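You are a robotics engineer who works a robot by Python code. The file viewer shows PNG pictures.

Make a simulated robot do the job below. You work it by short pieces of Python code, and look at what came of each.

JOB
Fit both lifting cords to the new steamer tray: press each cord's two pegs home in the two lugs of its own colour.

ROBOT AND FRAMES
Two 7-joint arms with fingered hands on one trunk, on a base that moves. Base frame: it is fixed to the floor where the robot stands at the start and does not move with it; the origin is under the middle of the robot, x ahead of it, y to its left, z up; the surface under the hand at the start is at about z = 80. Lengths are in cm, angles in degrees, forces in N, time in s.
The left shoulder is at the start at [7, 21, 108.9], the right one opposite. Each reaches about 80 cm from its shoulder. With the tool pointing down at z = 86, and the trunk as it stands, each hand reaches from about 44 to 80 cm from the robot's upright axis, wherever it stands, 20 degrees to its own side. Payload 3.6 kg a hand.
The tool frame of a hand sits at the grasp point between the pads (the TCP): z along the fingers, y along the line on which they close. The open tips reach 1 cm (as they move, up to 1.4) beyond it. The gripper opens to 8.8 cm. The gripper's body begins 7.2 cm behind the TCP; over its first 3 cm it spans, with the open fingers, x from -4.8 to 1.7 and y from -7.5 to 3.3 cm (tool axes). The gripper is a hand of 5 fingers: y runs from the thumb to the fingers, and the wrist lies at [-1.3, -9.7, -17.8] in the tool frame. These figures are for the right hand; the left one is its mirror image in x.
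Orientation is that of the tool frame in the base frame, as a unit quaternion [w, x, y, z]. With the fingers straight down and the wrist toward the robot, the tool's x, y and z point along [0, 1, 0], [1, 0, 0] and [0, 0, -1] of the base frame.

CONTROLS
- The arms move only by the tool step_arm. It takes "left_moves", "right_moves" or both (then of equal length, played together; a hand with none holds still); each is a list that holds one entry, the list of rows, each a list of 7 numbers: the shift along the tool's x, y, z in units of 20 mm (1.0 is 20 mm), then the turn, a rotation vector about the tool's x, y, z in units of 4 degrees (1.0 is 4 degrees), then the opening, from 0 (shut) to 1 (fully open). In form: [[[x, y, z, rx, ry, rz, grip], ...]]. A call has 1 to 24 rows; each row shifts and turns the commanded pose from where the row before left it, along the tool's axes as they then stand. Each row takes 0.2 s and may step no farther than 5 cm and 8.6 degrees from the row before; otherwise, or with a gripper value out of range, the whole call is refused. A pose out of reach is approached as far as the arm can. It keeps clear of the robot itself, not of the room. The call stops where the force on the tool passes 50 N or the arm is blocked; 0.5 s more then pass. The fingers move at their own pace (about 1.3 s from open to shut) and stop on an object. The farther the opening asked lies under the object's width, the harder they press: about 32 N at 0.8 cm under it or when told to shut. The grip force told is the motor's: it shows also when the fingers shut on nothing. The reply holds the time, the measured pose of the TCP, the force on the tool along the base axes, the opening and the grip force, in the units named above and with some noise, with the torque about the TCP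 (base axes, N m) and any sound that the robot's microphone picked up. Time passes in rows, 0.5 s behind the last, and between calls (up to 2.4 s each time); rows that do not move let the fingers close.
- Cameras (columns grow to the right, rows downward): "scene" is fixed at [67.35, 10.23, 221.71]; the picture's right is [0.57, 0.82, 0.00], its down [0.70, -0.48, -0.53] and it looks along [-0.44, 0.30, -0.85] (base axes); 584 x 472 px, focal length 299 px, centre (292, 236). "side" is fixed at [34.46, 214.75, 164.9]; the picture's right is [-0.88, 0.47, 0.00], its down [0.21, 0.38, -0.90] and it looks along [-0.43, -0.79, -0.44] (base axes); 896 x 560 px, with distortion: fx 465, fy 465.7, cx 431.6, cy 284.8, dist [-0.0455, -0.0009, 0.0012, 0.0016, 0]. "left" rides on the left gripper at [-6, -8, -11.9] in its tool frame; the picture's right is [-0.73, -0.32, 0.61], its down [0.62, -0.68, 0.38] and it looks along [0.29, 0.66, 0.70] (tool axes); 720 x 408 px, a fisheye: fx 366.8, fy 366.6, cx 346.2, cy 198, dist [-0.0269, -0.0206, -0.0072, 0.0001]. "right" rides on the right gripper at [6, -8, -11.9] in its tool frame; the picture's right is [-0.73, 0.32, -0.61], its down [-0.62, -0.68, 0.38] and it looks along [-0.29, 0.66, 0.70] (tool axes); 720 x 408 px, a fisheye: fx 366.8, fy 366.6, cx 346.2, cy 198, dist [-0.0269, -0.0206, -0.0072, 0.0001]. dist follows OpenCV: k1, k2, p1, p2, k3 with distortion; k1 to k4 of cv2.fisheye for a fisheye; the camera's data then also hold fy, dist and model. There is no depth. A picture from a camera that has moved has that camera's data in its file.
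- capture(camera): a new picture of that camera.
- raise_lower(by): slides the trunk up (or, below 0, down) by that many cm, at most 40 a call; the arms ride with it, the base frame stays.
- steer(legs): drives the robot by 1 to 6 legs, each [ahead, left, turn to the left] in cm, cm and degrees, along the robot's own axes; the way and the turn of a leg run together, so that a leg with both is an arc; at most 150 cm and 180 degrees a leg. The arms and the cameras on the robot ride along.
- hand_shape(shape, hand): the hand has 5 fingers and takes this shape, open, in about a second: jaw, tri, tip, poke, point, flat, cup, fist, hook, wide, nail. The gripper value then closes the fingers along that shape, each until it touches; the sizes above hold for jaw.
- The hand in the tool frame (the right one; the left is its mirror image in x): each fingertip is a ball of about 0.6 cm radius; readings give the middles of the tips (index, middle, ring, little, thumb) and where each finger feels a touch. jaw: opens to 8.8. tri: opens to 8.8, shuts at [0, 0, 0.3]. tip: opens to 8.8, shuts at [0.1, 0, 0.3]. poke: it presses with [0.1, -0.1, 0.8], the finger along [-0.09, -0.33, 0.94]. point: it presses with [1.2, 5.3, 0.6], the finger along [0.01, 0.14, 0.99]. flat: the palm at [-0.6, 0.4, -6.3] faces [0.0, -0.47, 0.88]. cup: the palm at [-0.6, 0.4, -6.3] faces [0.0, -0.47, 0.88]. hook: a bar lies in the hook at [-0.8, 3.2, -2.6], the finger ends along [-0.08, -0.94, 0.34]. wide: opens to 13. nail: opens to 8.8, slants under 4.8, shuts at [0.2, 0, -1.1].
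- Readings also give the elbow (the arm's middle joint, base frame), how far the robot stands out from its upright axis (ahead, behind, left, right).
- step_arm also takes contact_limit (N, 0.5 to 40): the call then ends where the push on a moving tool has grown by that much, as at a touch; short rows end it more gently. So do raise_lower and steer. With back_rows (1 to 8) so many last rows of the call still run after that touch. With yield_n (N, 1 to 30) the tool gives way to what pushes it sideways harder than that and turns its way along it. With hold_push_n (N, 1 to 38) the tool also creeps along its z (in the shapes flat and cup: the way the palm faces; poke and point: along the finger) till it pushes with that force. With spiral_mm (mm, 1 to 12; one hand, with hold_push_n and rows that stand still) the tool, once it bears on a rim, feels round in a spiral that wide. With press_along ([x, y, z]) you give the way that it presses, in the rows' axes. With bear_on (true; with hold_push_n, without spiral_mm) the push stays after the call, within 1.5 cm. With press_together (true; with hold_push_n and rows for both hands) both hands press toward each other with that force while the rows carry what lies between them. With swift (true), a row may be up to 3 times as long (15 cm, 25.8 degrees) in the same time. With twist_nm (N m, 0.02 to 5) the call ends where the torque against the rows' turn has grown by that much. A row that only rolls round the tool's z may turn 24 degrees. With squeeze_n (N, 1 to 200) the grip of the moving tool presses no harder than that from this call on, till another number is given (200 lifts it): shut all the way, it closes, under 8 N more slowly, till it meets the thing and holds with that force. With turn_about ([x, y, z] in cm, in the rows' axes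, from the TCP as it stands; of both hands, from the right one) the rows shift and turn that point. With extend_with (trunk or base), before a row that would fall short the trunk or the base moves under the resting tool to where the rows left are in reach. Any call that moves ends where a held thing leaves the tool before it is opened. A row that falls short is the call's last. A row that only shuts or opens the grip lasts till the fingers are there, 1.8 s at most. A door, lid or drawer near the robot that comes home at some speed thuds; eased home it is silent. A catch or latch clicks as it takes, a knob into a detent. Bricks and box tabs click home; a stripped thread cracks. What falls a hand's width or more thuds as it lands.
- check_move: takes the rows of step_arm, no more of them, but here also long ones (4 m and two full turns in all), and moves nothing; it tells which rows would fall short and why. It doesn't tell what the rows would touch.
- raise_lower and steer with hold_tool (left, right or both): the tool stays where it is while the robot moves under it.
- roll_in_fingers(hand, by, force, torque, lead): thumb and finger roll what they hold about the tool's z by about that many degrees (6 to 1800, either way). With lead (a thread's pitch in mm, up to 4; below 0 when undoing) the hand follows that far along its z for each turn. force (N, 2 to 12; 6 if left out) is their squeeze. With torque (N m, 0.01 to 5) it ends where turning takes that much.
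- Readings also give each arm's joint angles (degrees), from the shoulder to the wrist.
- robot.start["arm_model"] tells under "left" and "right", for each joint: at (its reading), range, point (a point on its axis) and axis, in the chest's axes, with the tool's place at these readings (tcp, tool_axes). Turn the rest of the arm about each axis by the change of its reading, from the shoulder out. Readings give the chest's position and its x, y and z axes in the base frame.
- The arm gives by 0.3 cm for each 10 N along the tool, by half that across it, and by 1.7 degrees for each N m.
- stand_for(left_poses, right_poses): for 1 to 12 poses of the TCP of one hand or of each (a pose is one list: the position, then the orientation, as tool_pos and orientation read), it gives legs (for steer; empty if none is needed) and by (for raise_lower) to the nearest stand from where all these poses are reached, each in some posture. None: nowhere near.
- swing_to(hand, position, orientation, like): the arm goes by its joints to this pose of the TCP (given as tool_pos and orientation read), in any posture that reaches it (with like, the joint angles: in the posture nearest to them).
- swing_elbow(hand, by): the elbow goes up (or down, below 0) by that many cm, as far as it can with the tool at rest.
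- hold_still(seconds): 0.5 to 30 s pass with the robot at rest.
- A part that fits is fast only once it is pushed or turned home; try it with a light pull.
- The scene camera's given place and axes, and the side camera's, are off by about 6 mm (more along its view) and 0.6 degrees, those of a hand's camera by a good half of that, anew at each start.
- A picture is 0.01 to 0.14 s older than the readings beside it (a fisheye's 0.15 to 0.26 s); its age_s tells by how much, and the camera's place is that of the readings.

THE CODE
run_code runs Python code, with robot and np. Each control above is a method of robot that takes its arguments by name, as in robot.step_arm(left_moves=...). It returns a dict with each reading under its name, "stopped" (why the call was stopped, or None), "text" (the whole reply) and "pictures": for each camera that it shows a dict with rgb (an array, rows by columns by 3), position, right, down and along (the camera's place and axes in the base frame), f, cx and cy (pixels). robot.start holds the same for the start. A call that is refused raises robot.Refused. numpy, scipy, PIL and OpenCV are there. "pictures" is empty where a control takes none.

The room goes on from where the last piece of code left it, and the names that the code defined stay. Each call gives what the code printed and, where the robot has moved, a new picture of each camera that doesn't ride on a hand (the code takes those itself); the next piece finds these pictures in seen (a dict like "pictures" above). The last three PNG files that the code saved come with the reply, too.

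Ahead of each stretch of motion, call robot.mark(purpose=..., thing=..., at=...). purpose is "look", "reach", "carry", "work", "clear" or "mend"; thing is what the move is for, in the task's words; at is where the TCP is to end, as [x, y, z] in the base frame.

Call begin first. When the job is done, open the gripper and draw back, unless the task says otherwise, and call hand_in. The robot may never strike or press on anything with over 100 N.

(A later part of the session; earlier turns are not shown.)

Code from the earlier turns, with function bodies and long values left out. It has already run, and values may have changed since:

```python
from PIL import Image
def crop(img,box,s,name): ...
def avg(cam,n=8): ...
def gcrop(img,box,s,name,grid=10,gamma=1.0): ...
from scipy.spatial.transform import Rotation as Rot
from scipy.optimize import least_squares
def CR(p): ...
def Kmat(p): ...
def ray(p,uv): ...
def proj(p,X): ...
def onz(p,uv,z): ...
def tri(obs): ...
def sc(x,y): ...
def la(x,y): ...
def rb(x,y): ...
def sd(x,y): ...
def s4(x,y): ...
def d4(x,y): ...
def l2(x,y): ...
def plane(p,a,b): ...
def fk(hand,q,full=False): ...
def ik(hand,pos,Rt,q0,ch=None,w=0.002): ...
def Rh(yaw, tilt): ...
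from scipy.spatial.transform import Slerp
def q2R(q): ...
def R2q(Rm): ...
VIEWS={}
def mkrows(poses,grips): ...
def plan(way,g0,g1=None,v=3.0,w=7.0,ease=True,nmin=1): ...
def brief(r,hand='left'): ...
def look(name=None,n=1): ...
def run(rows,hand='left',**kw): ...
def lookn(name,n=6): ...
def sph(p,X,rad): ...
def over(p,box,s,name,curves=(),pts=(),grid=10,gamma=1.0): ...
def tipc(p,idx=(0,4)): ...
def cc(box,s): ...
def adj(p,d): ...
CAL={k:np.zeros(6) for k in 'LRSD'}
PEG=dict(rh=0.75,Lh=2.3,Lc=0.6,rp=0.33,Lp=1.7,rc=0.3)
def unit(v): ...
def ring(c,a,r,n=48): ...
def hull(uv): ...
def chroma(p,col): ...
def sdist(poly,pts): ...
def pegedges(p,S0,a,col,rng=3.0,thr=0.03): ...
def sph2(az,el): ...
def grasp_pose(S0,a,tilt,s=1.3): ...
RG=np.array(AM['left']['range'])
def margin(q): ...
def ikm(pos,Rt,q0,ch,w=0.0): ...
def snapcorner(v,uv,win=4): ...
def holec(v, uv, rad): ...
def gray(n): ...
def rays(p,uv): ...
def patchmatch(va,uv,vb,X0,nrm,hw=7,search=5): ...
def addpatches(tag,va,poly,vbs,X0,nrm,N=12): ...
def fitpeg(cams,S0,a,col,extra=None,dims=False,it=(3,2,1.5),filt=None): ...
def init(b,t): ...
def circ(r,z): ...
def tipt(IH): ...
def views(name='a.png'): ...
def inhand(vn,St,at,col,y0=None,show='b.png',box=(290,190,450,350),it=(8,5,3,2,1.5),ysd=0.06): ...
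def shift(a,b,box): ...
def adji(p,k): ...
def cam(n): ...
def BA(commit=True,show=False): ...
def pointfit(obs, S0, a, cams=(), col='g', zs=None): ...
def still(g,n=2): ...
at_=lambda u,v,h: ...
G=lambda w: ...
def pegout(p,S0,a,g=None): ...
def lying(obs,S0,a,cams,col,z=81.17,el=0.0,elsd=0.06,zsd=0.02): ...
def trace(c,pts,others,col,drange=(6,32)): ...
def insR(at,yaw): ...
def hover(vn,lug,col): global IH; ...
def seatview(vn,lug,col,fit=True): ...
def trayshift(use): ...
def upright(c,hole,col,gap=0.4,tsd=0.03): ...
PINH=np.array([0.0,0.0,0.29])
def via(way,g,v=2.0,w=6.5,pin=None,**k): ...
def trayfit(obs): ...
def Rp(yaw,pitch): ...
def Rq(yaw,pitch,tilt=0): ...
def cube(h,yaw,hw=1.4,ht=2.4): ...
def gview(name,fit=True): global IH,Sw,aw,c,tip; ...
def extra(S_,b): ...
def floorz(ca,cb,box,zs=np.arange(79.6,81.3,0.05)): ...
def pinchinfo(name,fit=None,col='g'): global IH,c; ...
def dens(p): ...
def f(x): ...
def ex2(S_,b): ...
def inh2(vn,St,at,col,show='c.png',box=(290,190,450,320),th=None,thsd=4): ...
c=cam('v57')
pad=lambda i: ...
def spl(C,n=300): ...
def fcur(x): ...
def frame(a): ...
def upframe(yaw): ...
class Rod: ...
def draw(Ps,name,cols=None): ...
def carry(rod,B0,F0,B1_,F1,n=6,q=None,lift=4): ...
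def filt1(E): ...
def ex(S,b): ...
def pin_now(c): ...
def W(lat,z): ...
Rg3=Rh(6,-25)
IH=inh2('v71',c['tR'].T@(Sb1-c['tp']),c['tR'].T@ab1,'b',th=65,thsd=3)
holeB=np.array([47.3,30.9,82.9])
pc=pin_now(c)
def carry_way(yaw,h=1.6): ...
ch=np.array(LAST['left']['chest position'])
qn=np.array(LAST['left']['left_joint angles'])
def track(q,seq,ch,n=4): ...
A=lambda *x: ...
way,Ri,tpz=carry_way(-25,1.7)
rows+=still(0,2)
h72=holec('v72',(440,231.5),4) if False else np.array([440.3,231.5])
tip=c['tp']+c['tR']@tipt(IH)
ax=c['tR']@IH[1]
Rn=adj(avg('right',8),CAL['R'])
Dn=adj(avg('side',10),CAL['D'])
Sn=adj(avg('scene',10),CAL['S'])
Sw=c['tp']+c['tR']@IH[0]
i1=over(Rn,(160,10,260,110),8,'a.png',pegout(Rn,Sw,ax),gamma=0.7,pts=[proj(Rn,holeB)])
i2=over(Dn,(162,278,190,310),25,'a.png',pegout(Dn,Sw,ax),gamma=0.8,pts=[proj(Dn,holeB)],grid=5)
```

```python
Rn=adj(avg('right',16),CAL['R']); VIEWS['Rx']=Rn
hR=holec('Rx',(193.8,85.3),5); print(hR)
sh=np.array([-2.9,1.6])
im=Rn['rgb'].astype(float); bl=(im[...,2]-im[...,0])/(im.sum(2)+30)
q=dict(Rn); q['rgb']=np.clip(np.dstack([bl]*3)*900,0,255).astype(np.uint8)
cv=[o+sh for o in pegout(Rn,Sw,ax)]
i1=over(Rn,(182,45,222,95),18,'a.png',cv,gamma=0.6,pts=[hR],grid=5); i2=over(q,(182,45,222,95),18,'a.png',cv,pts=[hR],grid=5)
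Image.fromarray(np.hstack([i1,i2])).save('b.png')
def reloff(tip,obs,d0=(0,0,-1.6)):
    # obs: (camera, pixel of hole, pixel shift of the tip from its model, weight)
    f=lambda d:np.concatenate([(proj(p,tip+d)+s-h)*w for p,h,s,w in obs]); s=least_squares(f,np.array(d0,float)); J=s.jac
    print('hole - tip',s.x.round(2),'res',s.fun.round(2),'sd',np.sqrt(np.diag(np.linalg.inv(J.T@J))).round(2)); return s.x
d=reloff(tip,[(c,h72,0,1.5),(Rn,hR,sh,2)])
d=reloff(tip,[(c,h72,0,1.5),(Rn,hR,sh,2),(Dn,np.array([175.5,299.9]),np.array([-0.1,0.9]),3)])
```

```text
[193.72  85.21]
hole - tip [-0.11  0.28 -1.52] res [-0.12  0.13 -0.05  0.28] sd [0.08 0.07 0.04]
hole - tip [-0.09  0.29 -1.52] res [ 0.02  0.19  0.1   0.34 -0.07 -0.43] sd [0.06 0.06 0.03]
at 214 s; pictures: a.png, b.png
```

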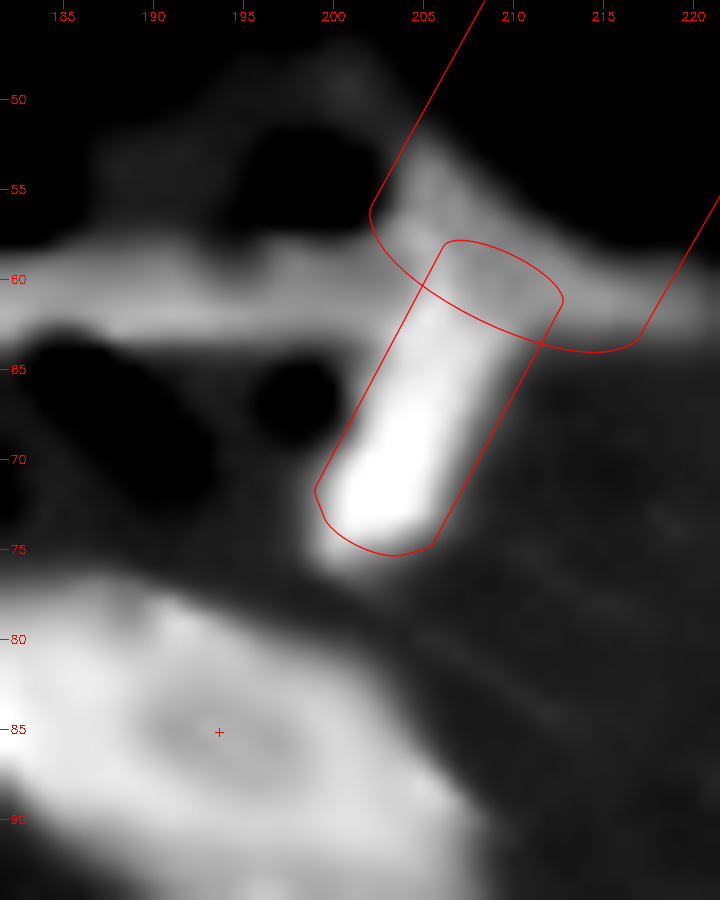

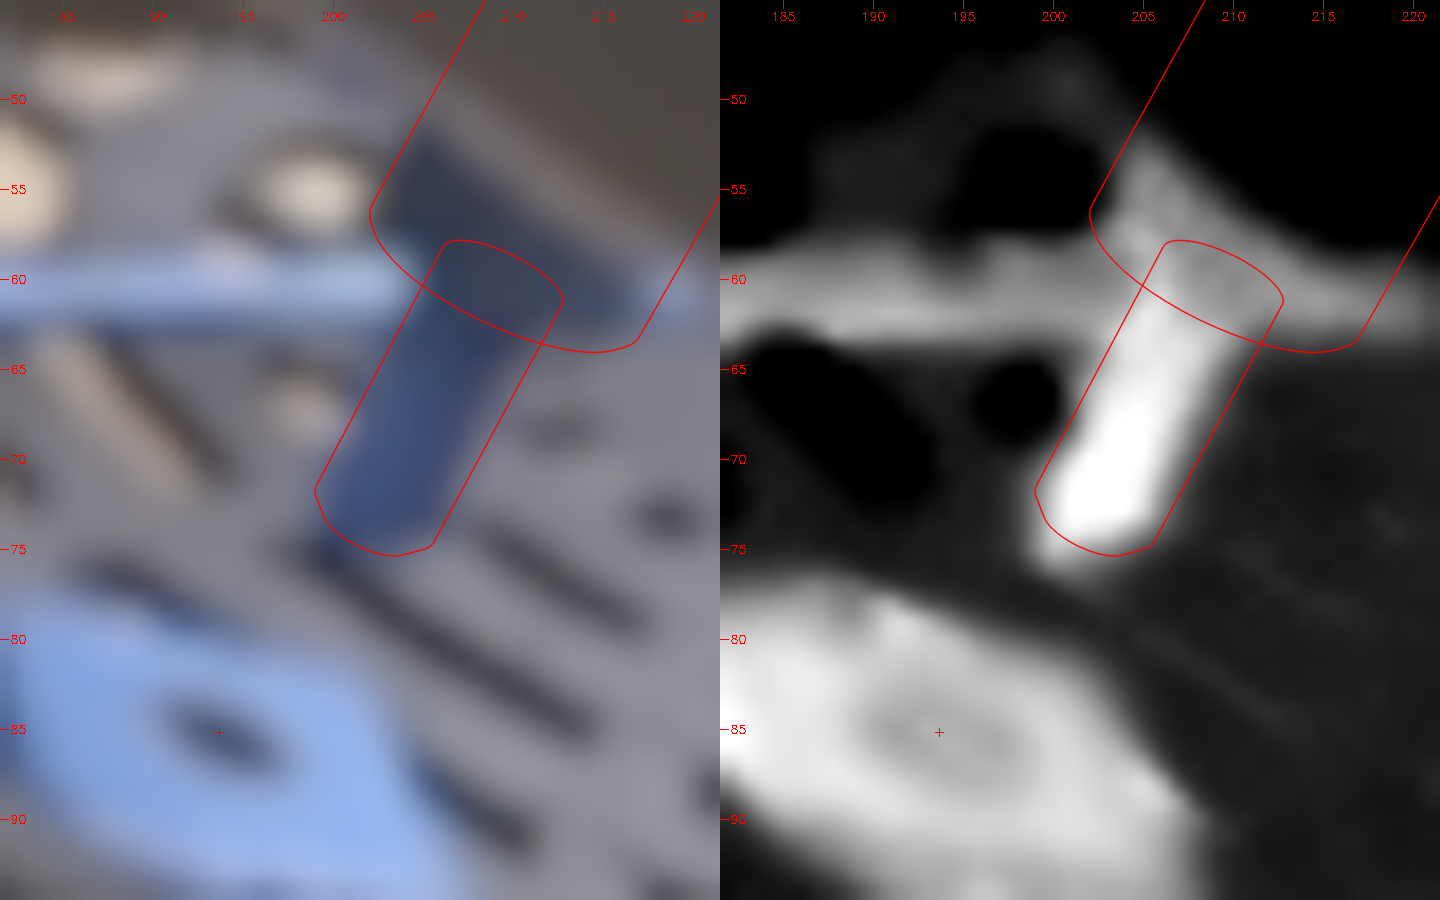

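```python
robot.mark(purpose='work',thing='first blue peg into the near blue lug',at=[47.3,30.75,84.8])
dd_=[np.zeros(3),A(-0.06,0.2,-0.3),A(-0.09,0.29,-0.7)]+[A(-0.09,0.29,-0.7-0.21*i) for i in range(1,11)]
rows=mkrows([(x,Ri) for x in dd_],[0]*(len(dd_)-1))+still(0,2)
t=robot.check_move(left_moves=[rows])['text']; print(t[:200]); assert t.startswith('every')
r=run(rows,contact_limit=7)
pinchinfo('v73')
_=over(c,(290,190,470,350),6,'c.png',pegout(c,c['tp']+c['tR']@IH[0],c['tR']@IH[1]),gamma=0.7)
Rn=adj(avg('right',8),CAL['R']); Dn=adj(avg('side',10),CAL['D'])
Sw=c['tp']+c['tR']@IH[0]; ax=c['tR']@IH[1]; print('tip',Sw+ax*PEG['Lp'])
i1=over(Rn,(160,10,260,110),8,'b.png',[o+sh for o in pegout(Rn,Sw,ax)],gamma=0.7)
i2=over(Dn,(162,278,190,310),25,'b.png',pegout(Dn,Sw,ax),gamma=0.8,grid=5)
Image.fromarray(np.hstack([i1,i2])).save('b.png')
```

```text
every row is in reach
left fingertips at the last pose, as now bent (base frame): [[48.3, 30.5, 84.4], [45.1, 27.1, 87.5], [45.0, 27.3, 89.0], [44.9, 27.4, 90.0], [46.1, 31.4, 84.4]]
{'stopped': "stopped in row 10 (left hand): the force on the tool changed by as much as was asked; the commanded pose now lies on the row's line, as far along as the tool got", 'clock': 216.1, 'tool_pos': [47.2, 30.66, 85.8], 'orientation': [-0.273, 0.709, 0.465, 0.454], 'ft_force': [0.5, 0.1, 2.5], 'ft_torque': [0.0, -0.01, -0.03], 'gripper_width': 0.97, 'finger_force': 7.1, 'fingertips': [[-0.09, 1.11, 0.43], [0.71, -0.18, -4.92], [2.12, -0.39, -5.53], [3.05, -0.47, -5.97], [0.01, -1.31, 0.35]], 'touch': [[-0.12, 0.78, 0.4], None, None, None, [-0.05, -0.82, 0.3]], 'joint angles': [-19.6, 137.4, 23.0, 142.0, 41.4, -75.6, 51.3], 'elbow': [17.21, 40.87, 110.45], "left joints allow a turn about the tool's z of": [90.0, -10.0]}
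  >> left joints allow a turn about the tool's z of: [90.0, -10.0]
  >> stopped in row 10 (left hand): the force on the tool changed by as much as was asked; the commanded pose now lies on the row's line, as far along as the tool got
d 2.42 pinch [47.24 31.01 85.6 ]
0 [-0.03 -0.33 -0.03] 0.33 world [-0.95  0.3  -0.07]
4 [-0.06  0.49 -0.05] 0.5 world [ 0.84 -0.54 -0.03]
tip [47.19 30.89 82.91]
at 216 s; pictures: scene, side, c.png, b.png
```

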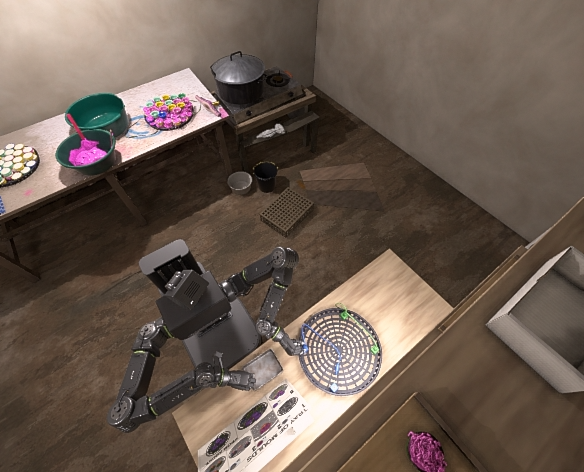

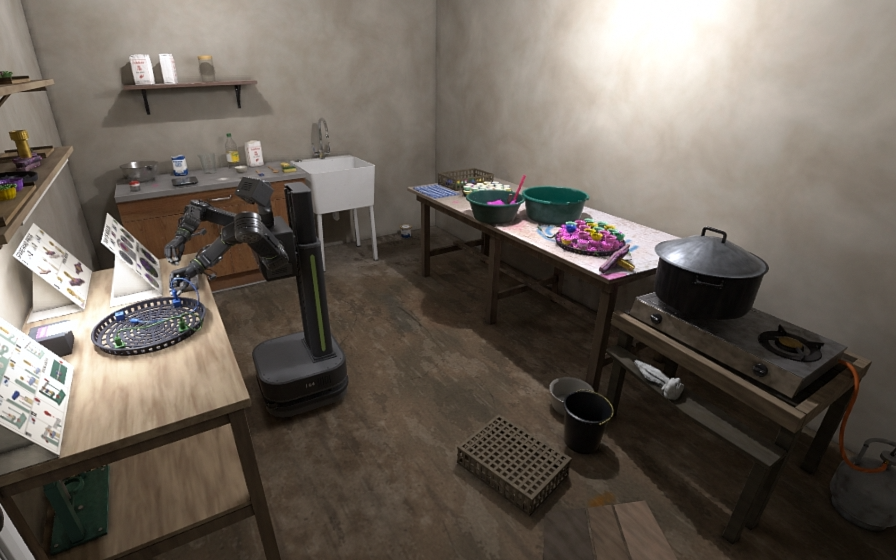

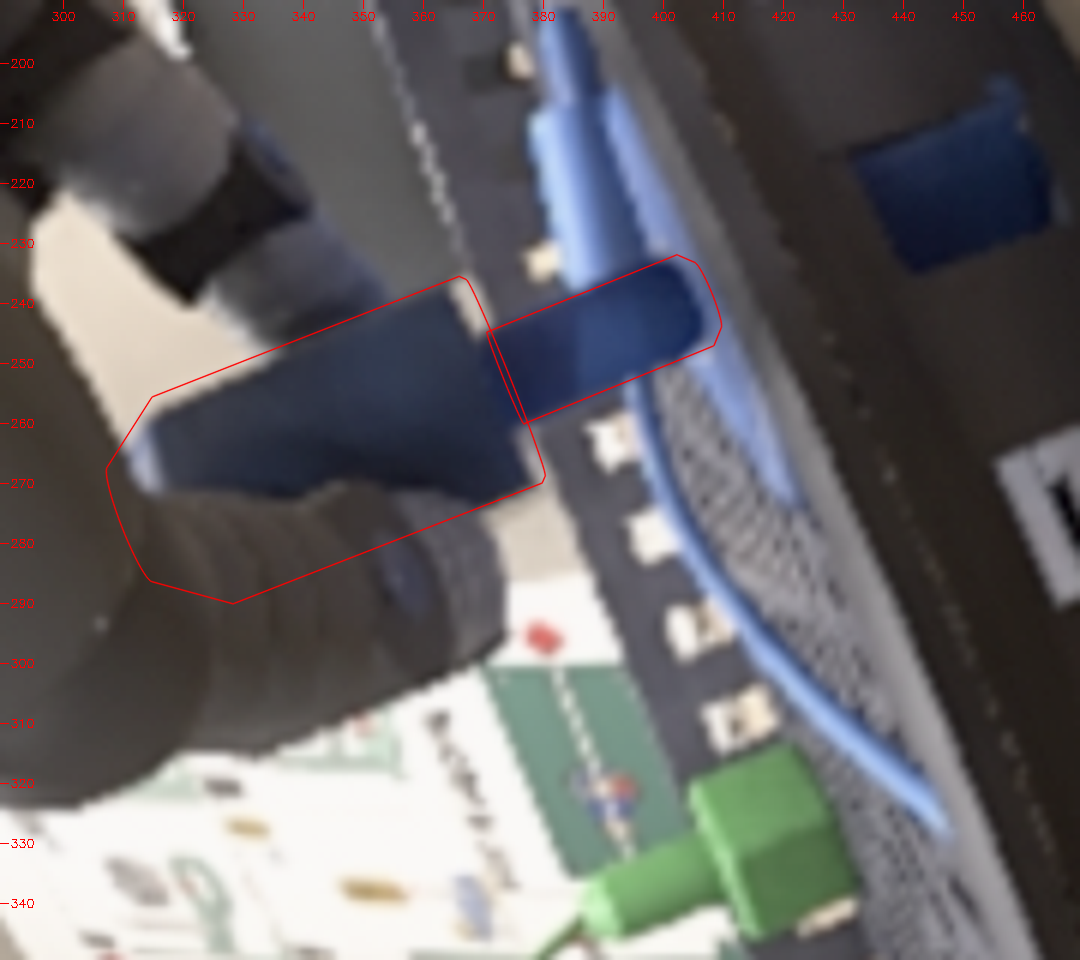

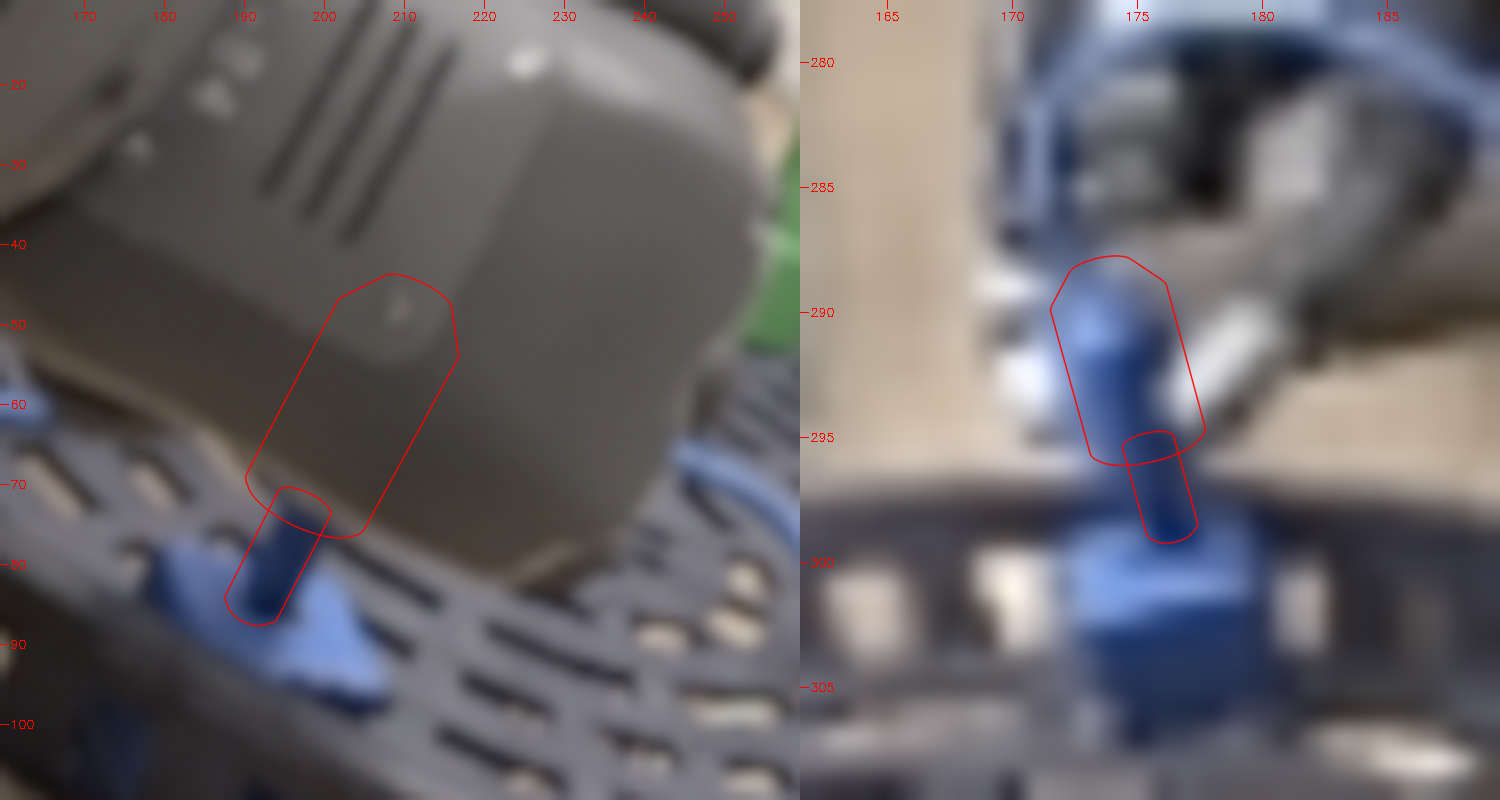

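```python
dd_=[np.zeros(3),A(0.15,0.05,0.02),A(0.28,0.1,0.0)]+[A(0.28+0.012*i,0.1+0.005*i,-0.17*i) for i in range(1,9)]
rows=mkrows([(x,Ri) for x in dd_],[0]*(len(dd_)-1))+still(0,2)
t=robot.check_move(left_moves=[rows])['text']; print(t[:200]); assert t.startswith('every')
r=run(rows,contact_limit=6.5)
def show2(vn,boxR=(160,10,260,110),boxD=(162,278,190,310)):
    global Rn,Dn,Sw,ax
    pinchinfo(vn)
    Sw=c['tp']+c['tR']@IH[0]; ax=c['tR']@IH[1]; print('tip',Sw+ax*PEG['Lp'])
    over(c,(290,190,470,350),6,'c.png',pegout(c,Sw,ax),gamma=0.7)
    Rn=adj(avg('right',8),CAL['R']); Dn=adj(avg('side',10),CAL['D'])
    i1=over(Rn,boxR,8,'b.png',[o+sh for o in pegout(Rn,Sw,ax)],gamma=0.7)
    i2=over(Dn,boxD,25,'b.png',pegout(Dn,Sw,ax),gamma=0.8,grid=5)
    Image.fromarray(np.hstack([i1,i2])).save('b.png')
show2('v74')
```

```text
every row is in reach
left fingertips at the last pose, as now bent (base frame): [[48.8, 30.6, 84.1], [45.5, 27.2, 87.1], [45.3, 27.4, 88.6], [45.2, 27.6, 89.7], [46.5, 31.6, 84.1]]
{'stopped': "stopped in row 7 (left hand): the force on the tool changed by as much as was asked; the commanded pose now lies on the row's line, as far along as the tool got", 'clock': 218.0, 'tool_pos': [47.47, 30.89, 85.5], 'orientation': [-0.274, 0.71, 0.465, 0.452], 'ft_force': [0.7, 0.1, 0.2], 'ft_torque': [0.01, 0.02, -0.01], 'gripper_width': 0.91, 'finger_force': 7.2, 'fingertips': [[-0.03, 0.84, 0.37], [0.71, -0.18, -4.92], [2.12, -0.39, -5.53], [3.05, -0.47, -5.97], [-0.48, -1.02, 0.14]], 'touch': [[-0.08, 0.95, 0.29], None, None, None, [-0.48, -0.79, 0.28]], 'joint angles': [-20.3, 137.3, 22.8, 141.6, 40.8, -75.4, 51.4], 'elbow': [17.4, 40.88, 110.02], "left joints allow a turn about the tool's z of": [90.0, -10.0]}
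  >> left joints allow a turn about the tool's z of: [90.0, -10.0]
  >> stopped in row 7 (left hand): the force on the tool changed by as much as was asked; the commanded pose now lies on the row's line, as far along as the tool got
d 1.93 pinch [47.39 30.95 85.19]
0 [-0.05  0.11 -0.08] 0.14 world [ 0.42 -0.91 -0.04]
4 [0.   0.23 0.14] 0.27 world [ 0.98  0.06 -0.2 ]
tip [47.42 31.02 82.63]
at 218 s; pictures: scene, side, c.png, b.png
```

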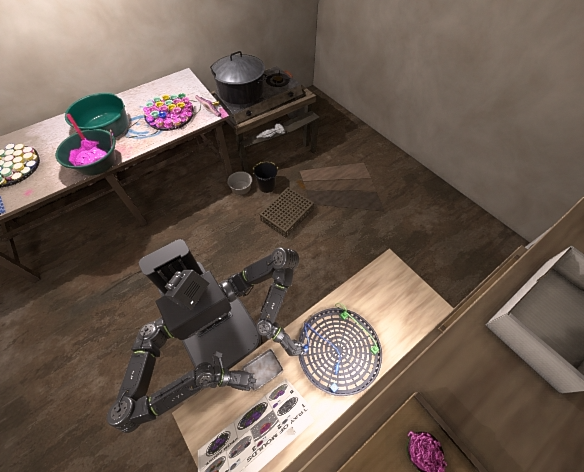

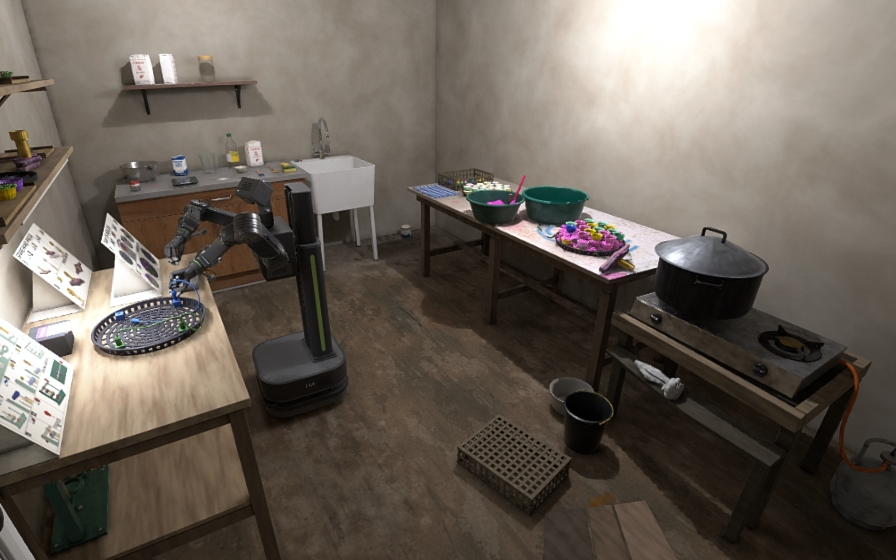

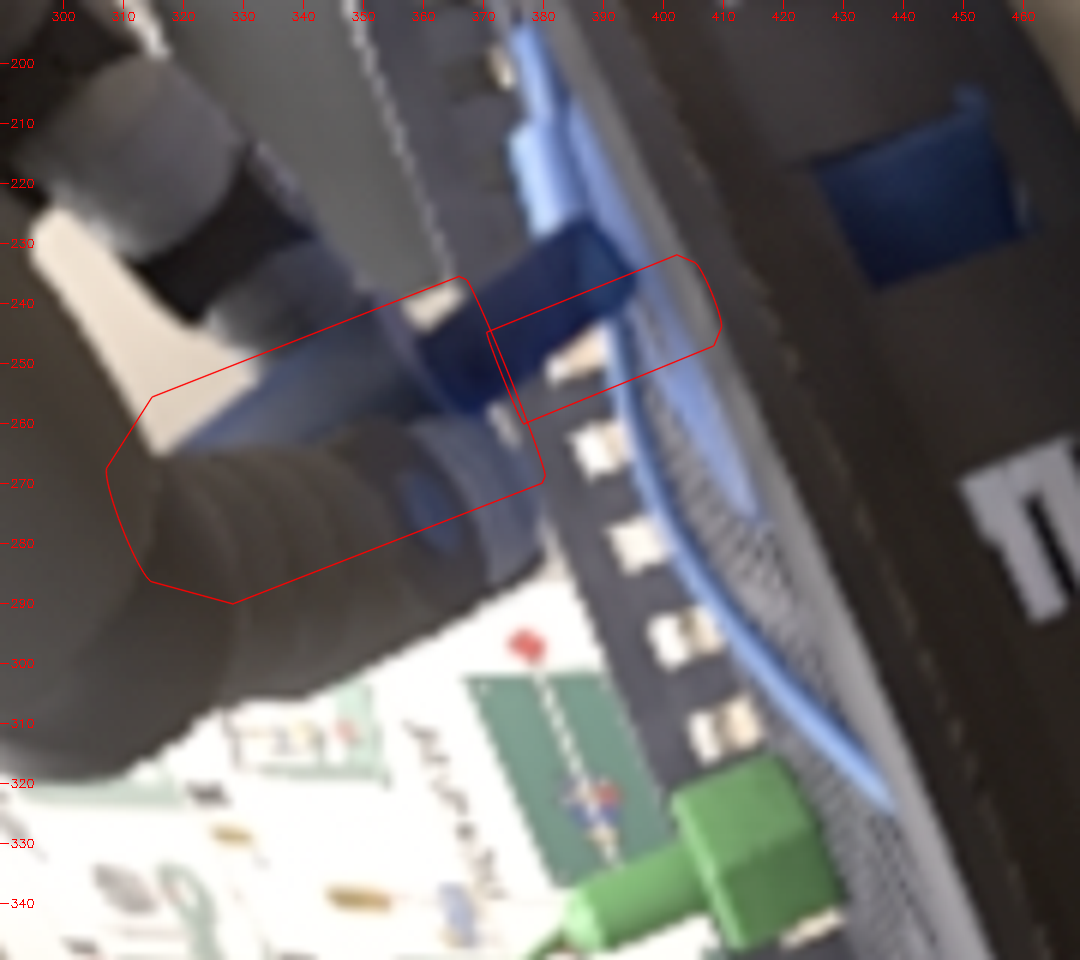

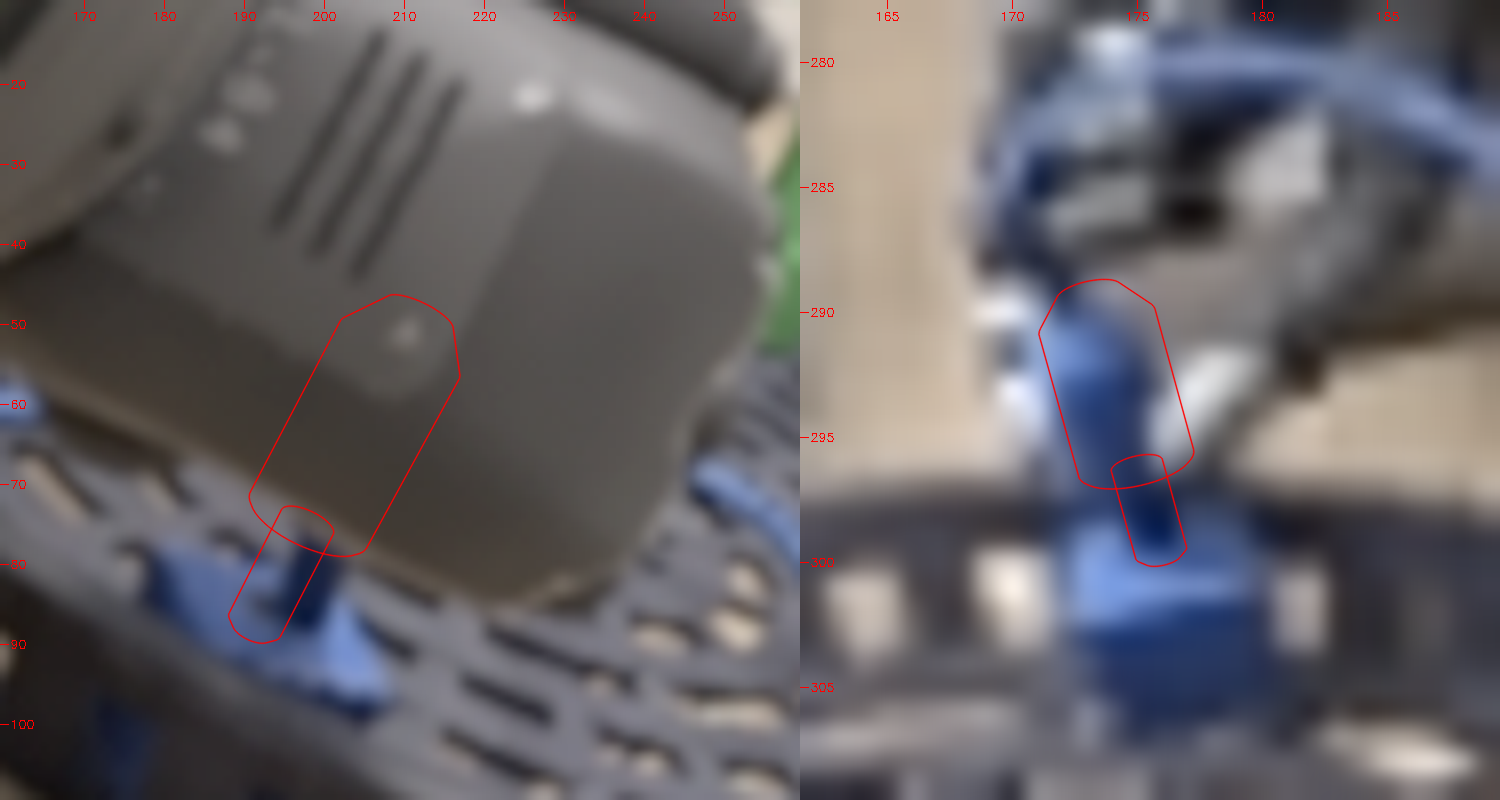

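```python
Rn=adj(avg('right',16),CAL['R']); Dn=adj(avg('side',12),CAL['D']); Sn=adj(avg('scene',10),CAL['S'])
_=over(c,(305,205,415,300),10,'c.png',gamma=0.45,grid=5)
_=over(cam('v73'),(305,205,425,300),10,'a.png',gamma=0.45,grid=5)
i1=over(Rn,(175,62,215,102),20,'b.png',gamma=0.6,pts=[hR],grid=5)
i2=over(Sn,(294,338,314,358),40,'b.png',grid=5)
Image.fromarray(np.hstack([i1,i2])).save('b.png')
```

```text
at 218 s; pictures: c.png, a.png, b.png
```

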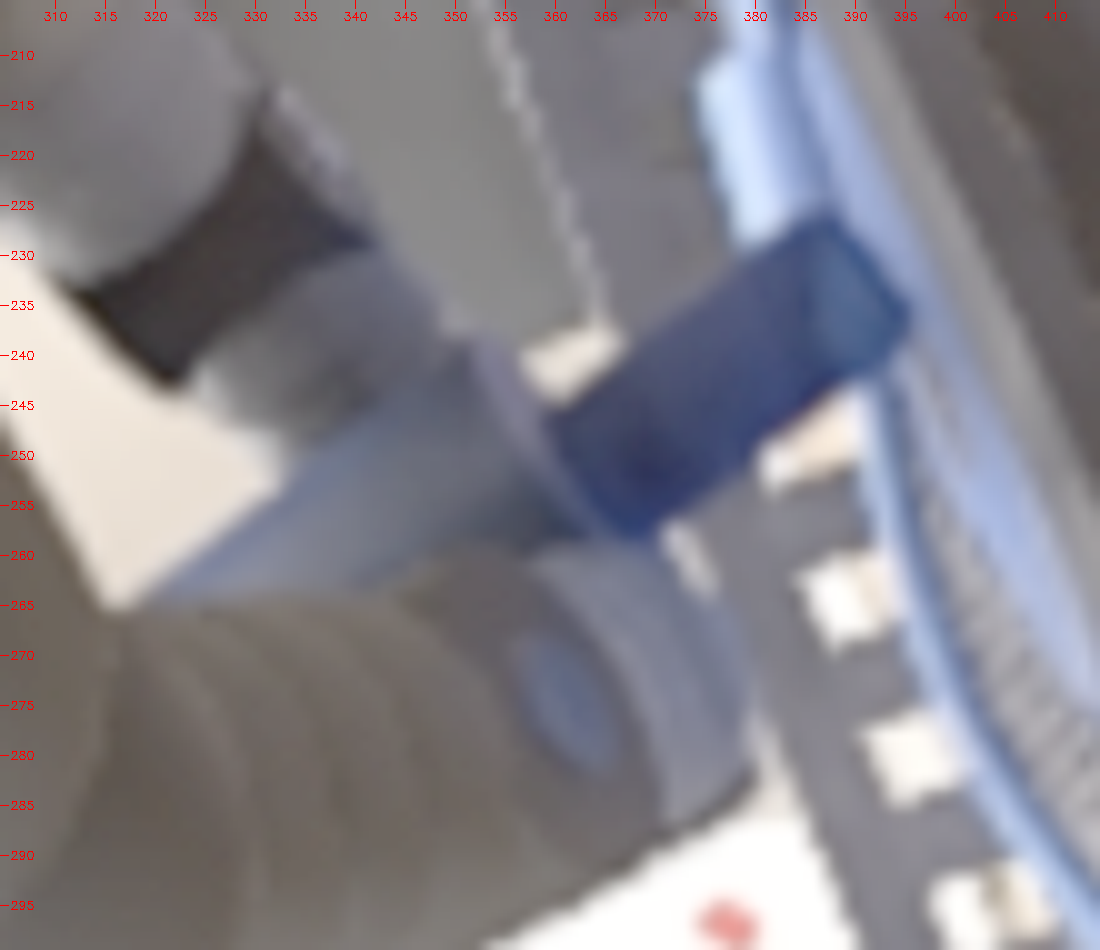

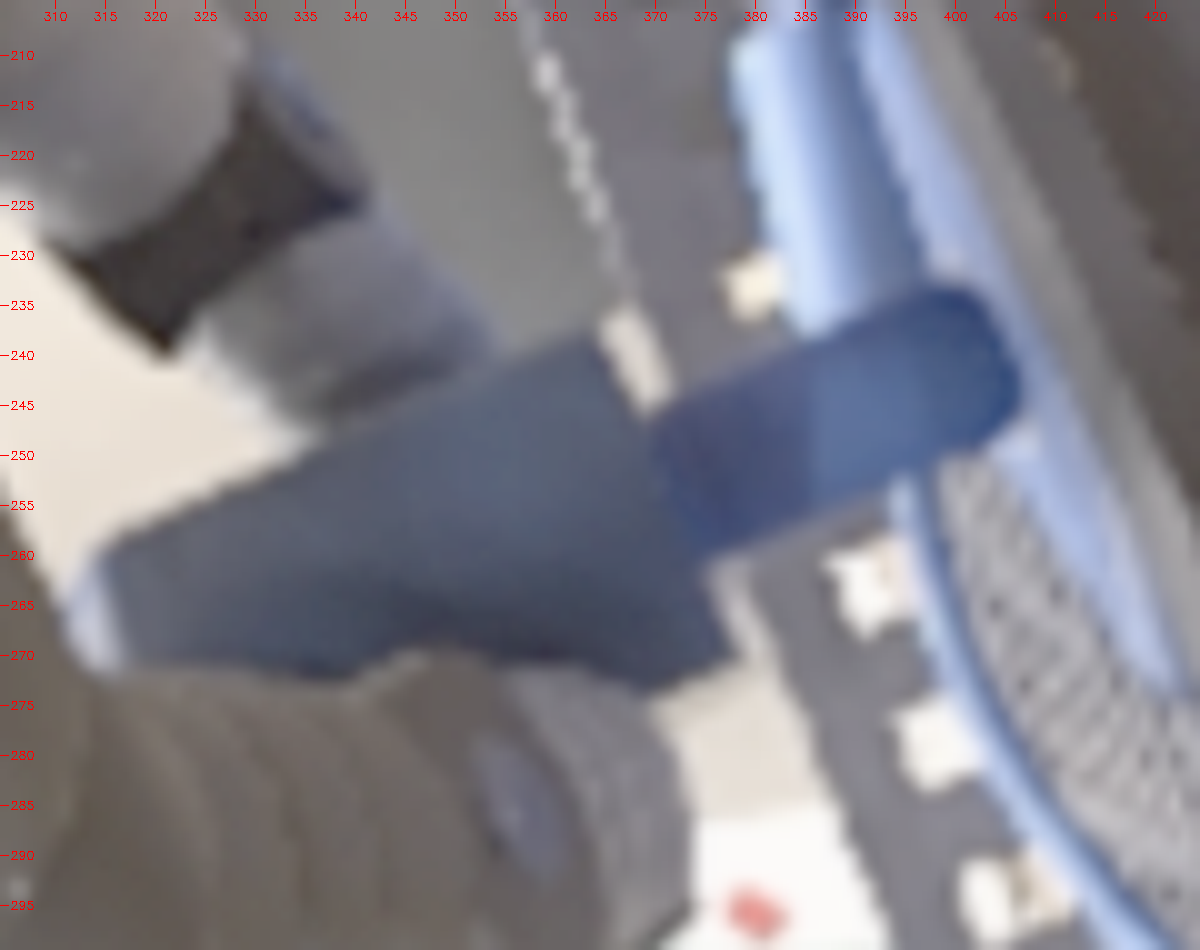

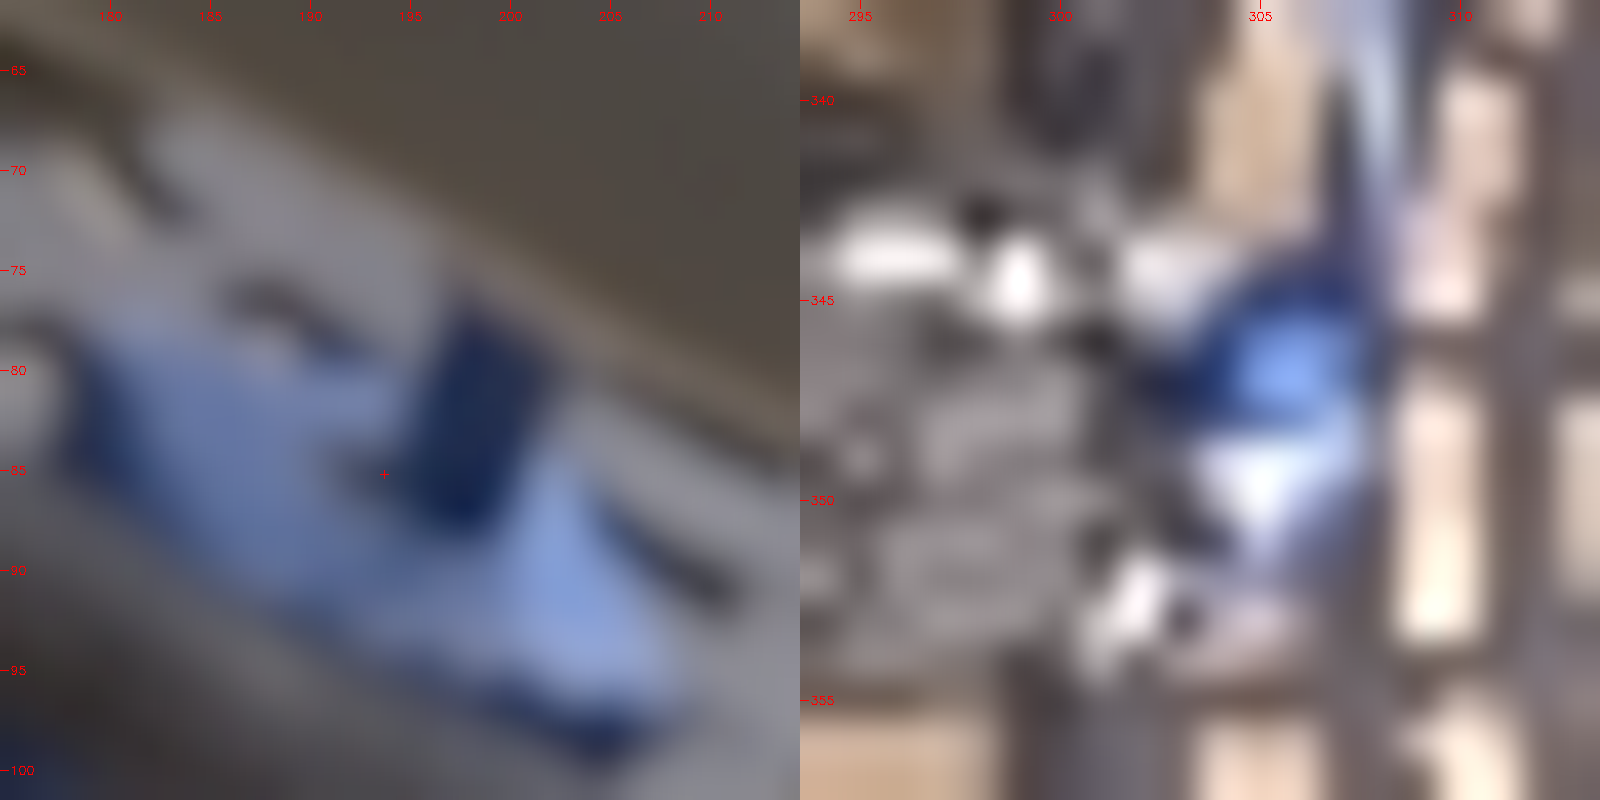

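```python
def f(x):
    S=x[:3]; b=unit(np.r_[x[3:5],-1.]); o=[proj(c,S+b*(PEG['Lp']-0.05))-[389.3,233.5],proj(c,S)-[364.3,251.5],(proj(Rn,S+b*(PEG['Lp']-0.05))+sh-[197.5,85.3]),0.7*(proj(Rn,S+b*0.75)+sh-[199.6,79.5])]
    return np.concatenate(o)
s=least_squares(f,np.r_[47.6,31.2,84.7,0,-0.3]); S_=s.x[:3]; b_=unit(np.r_[s.x[3:5],-1.]); print(S_,b_,s.fun.round(1))
St=c['tR'].T@(S_-c['tp']); at=c['tR'].T@b_; pcn=(c['tips'][0]+c['tips'][4])/2; d=pcn-St
print(St,at,'theta',np.degrees(np.arctan2(-at[0],at[2])),'s',d@at,'off',d-at*(d@at),'tip',S_+b_*1.61)
_=over(c,(295,205,415,300),10,'c.png',pegout(c,S_,b_),gamma=0.45,grid=5)
i1=over(Dn,(162,278,190,310),25,'b.png',pegout(Dn,S_,b_),gamma=0.8,grid=5)
i2=over(Sn,(294,338,314,358),40,'b.png',pegout(Sn,S_,b_),grid=5)
Image.fromarray(np.hstack([i1,i2])).save('b.png')
_=over(Sn,(290,315,360,400),11,'a.png')
```

```text
[48.15 31.25 84.59] [-0.31 -0.45 -0.84] [-0.  -0.1  0.   0.1 -0.7  0.5  1.1 -0.5]
[-0.55  0.45  1.05] [-0.99 -0.13 -0.12] theta 96.74533945440565 s -0.1276117929714631 off [ 0.17 -0.56 -0.81] tip [47.64 30.53 83.25]
at 218 s; pictures: c.png, b.png, a.png
```

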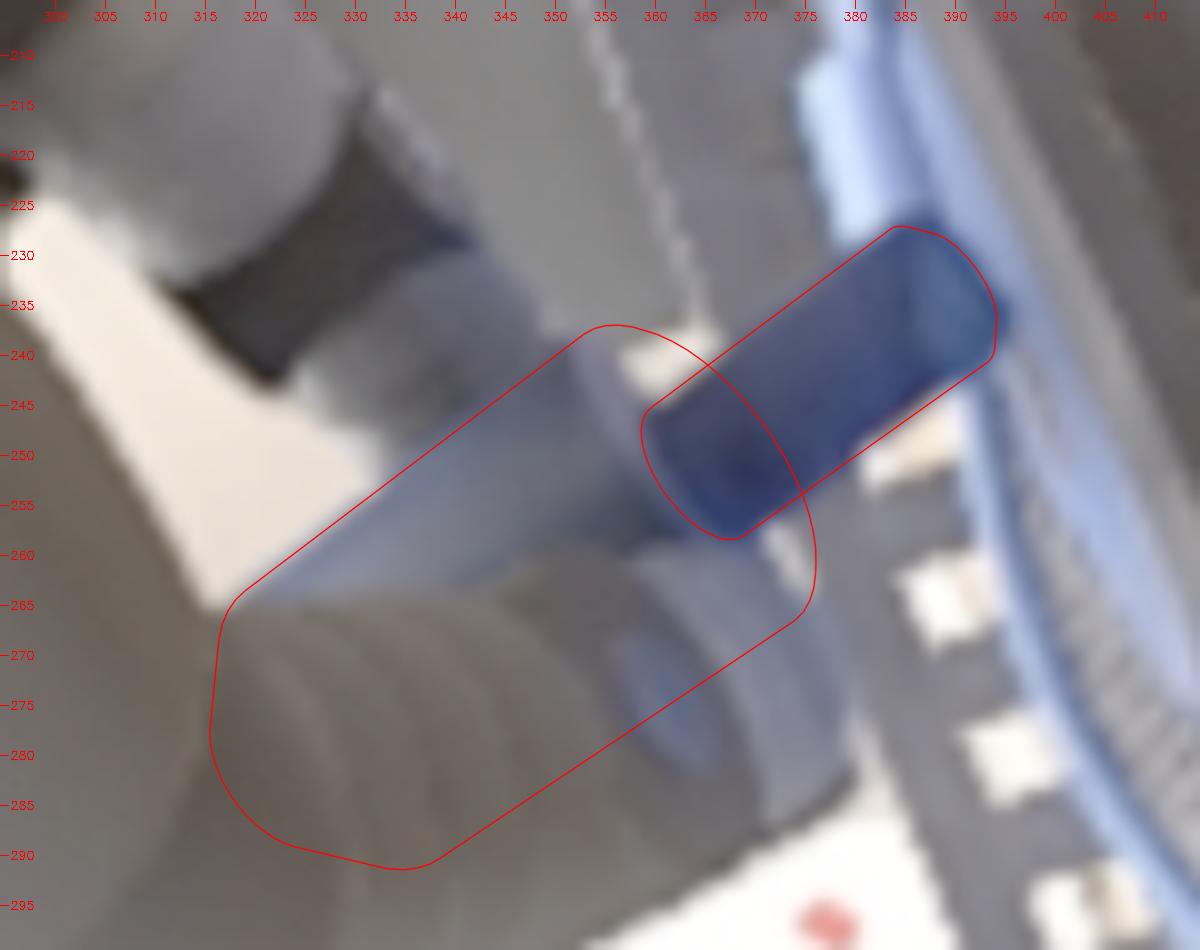

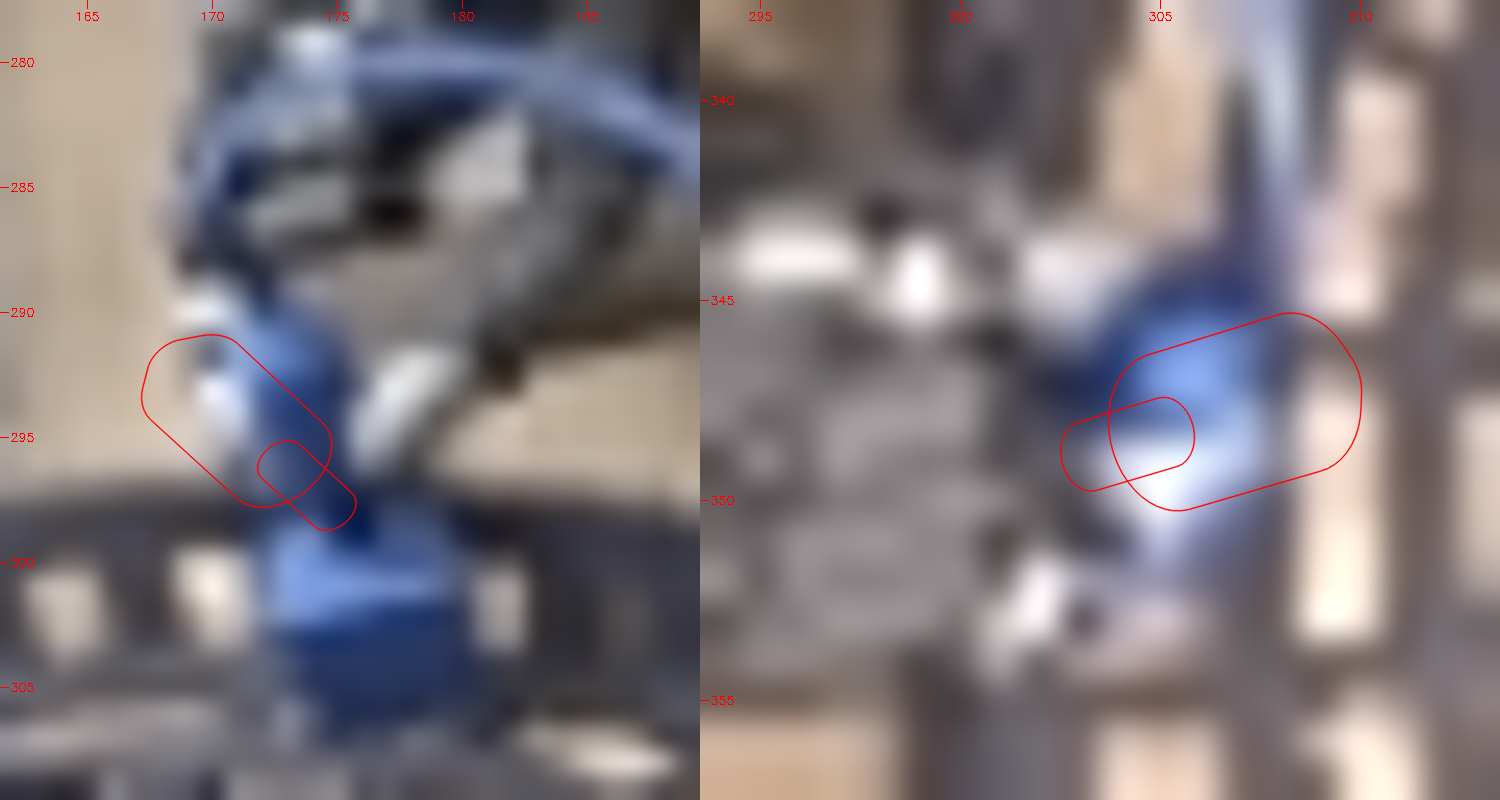

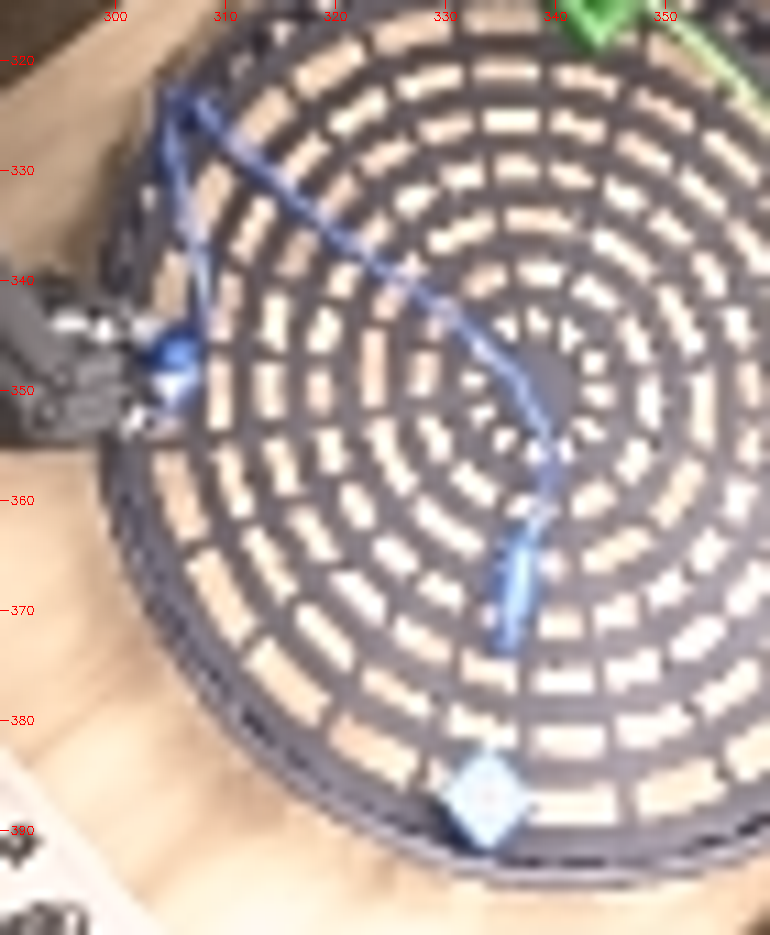

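```python
def f(x):
    S=x[:3]; b=unit(np.r_[x[3:5],-1.]); o=[proj(c,S+b*(PEG['Lp']-0.05))-[389.8,233.5],0.7*(proj(c,S)-[363.5,252]),(proj(Rn,S+b*(PEG['Lp']-0.05))+sh-[197.5,85.3]),0.7*(proj(Rn,S+b*0.75)+sh-[199.6,79.5]),
      2*(proj(Dn,S-b*2.65)+[-0.4,0.9]-[172.8,291.5]),2*(proj(Dn,S+b*1.5)+[-0.2,0.9]-[175.7,298.7]),2*(proj(Sn,S-b*2.65)+[0.4,0]-[305.6,346.6])]
    out=pegout(c,S,b)[0]; o.append(sdist(out,np.array([(322,262.5),(332,254.5),(341,247.5),(351,239.5)])))
    return np.concatenate(o)
s=least_squares(f,np.r_[47.6,31.2,84.7,0,-0.3]); S_=s.x[:3]; b_=unit(np.r_[s.x[3:5],-1.]); print(S_,b_,s.fun.round(1))
St=c['tR'].T@(S_-c['tp']); at=c['tR'].T@b_; pcn=(c['tips'][0]+c['tips'][4])/2; d=pcn-St
print(St,at,'theta',np.degrees(np.arctan2(-at[0],at[2])),'s',d@at,'off',d-at*(d@at),'tip',S_+b_*1.61)
for i in(0,4): d=c['tips'][i]-St; print(i,'s',d@at,'radial',np.linalg.norm(d-at*(d@at)))
_=over(c,(295,205,415,300),10,'c.png',pegout(c,S_,b_),gamma=0.45,grid=5)
i1=over(Dn,(162,278,190,310),25,'b.png',pegout(Dn,S_,b_),gamma=0.8,grid=5)
i2=over(Sn,(294,338,314,358),40,'b.png',pegout(Sn,S_,b_),grid=5)
Image.fromarray(np.hstack([i1,i2])).save('b.png')
```

```text
[47.62 30.99 84.71] [-0.   -0.31 -0.95] [ 0.7 -1.  -0.6  1.4 -1.3  1.1 -0.3 -0.7 -1.3 -1.  -1.8  0.2  1.2 -2.8 -0.5 -0.2 -0.2  0.3]
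[-0.63  0.09  0.59] [-0.98  0.09  0.16] theta 80.48741968845967 s -0.44088758116161675 off [-0.06 -0.14 -0.27] tip [47.62 30.49 83.18]
0 s -0.555345376942652 radial 0.8162325967184407
4 s -0.3264297853805813 radial 1.162220298895682
at 218 s; pictures: c.png, b.png
```

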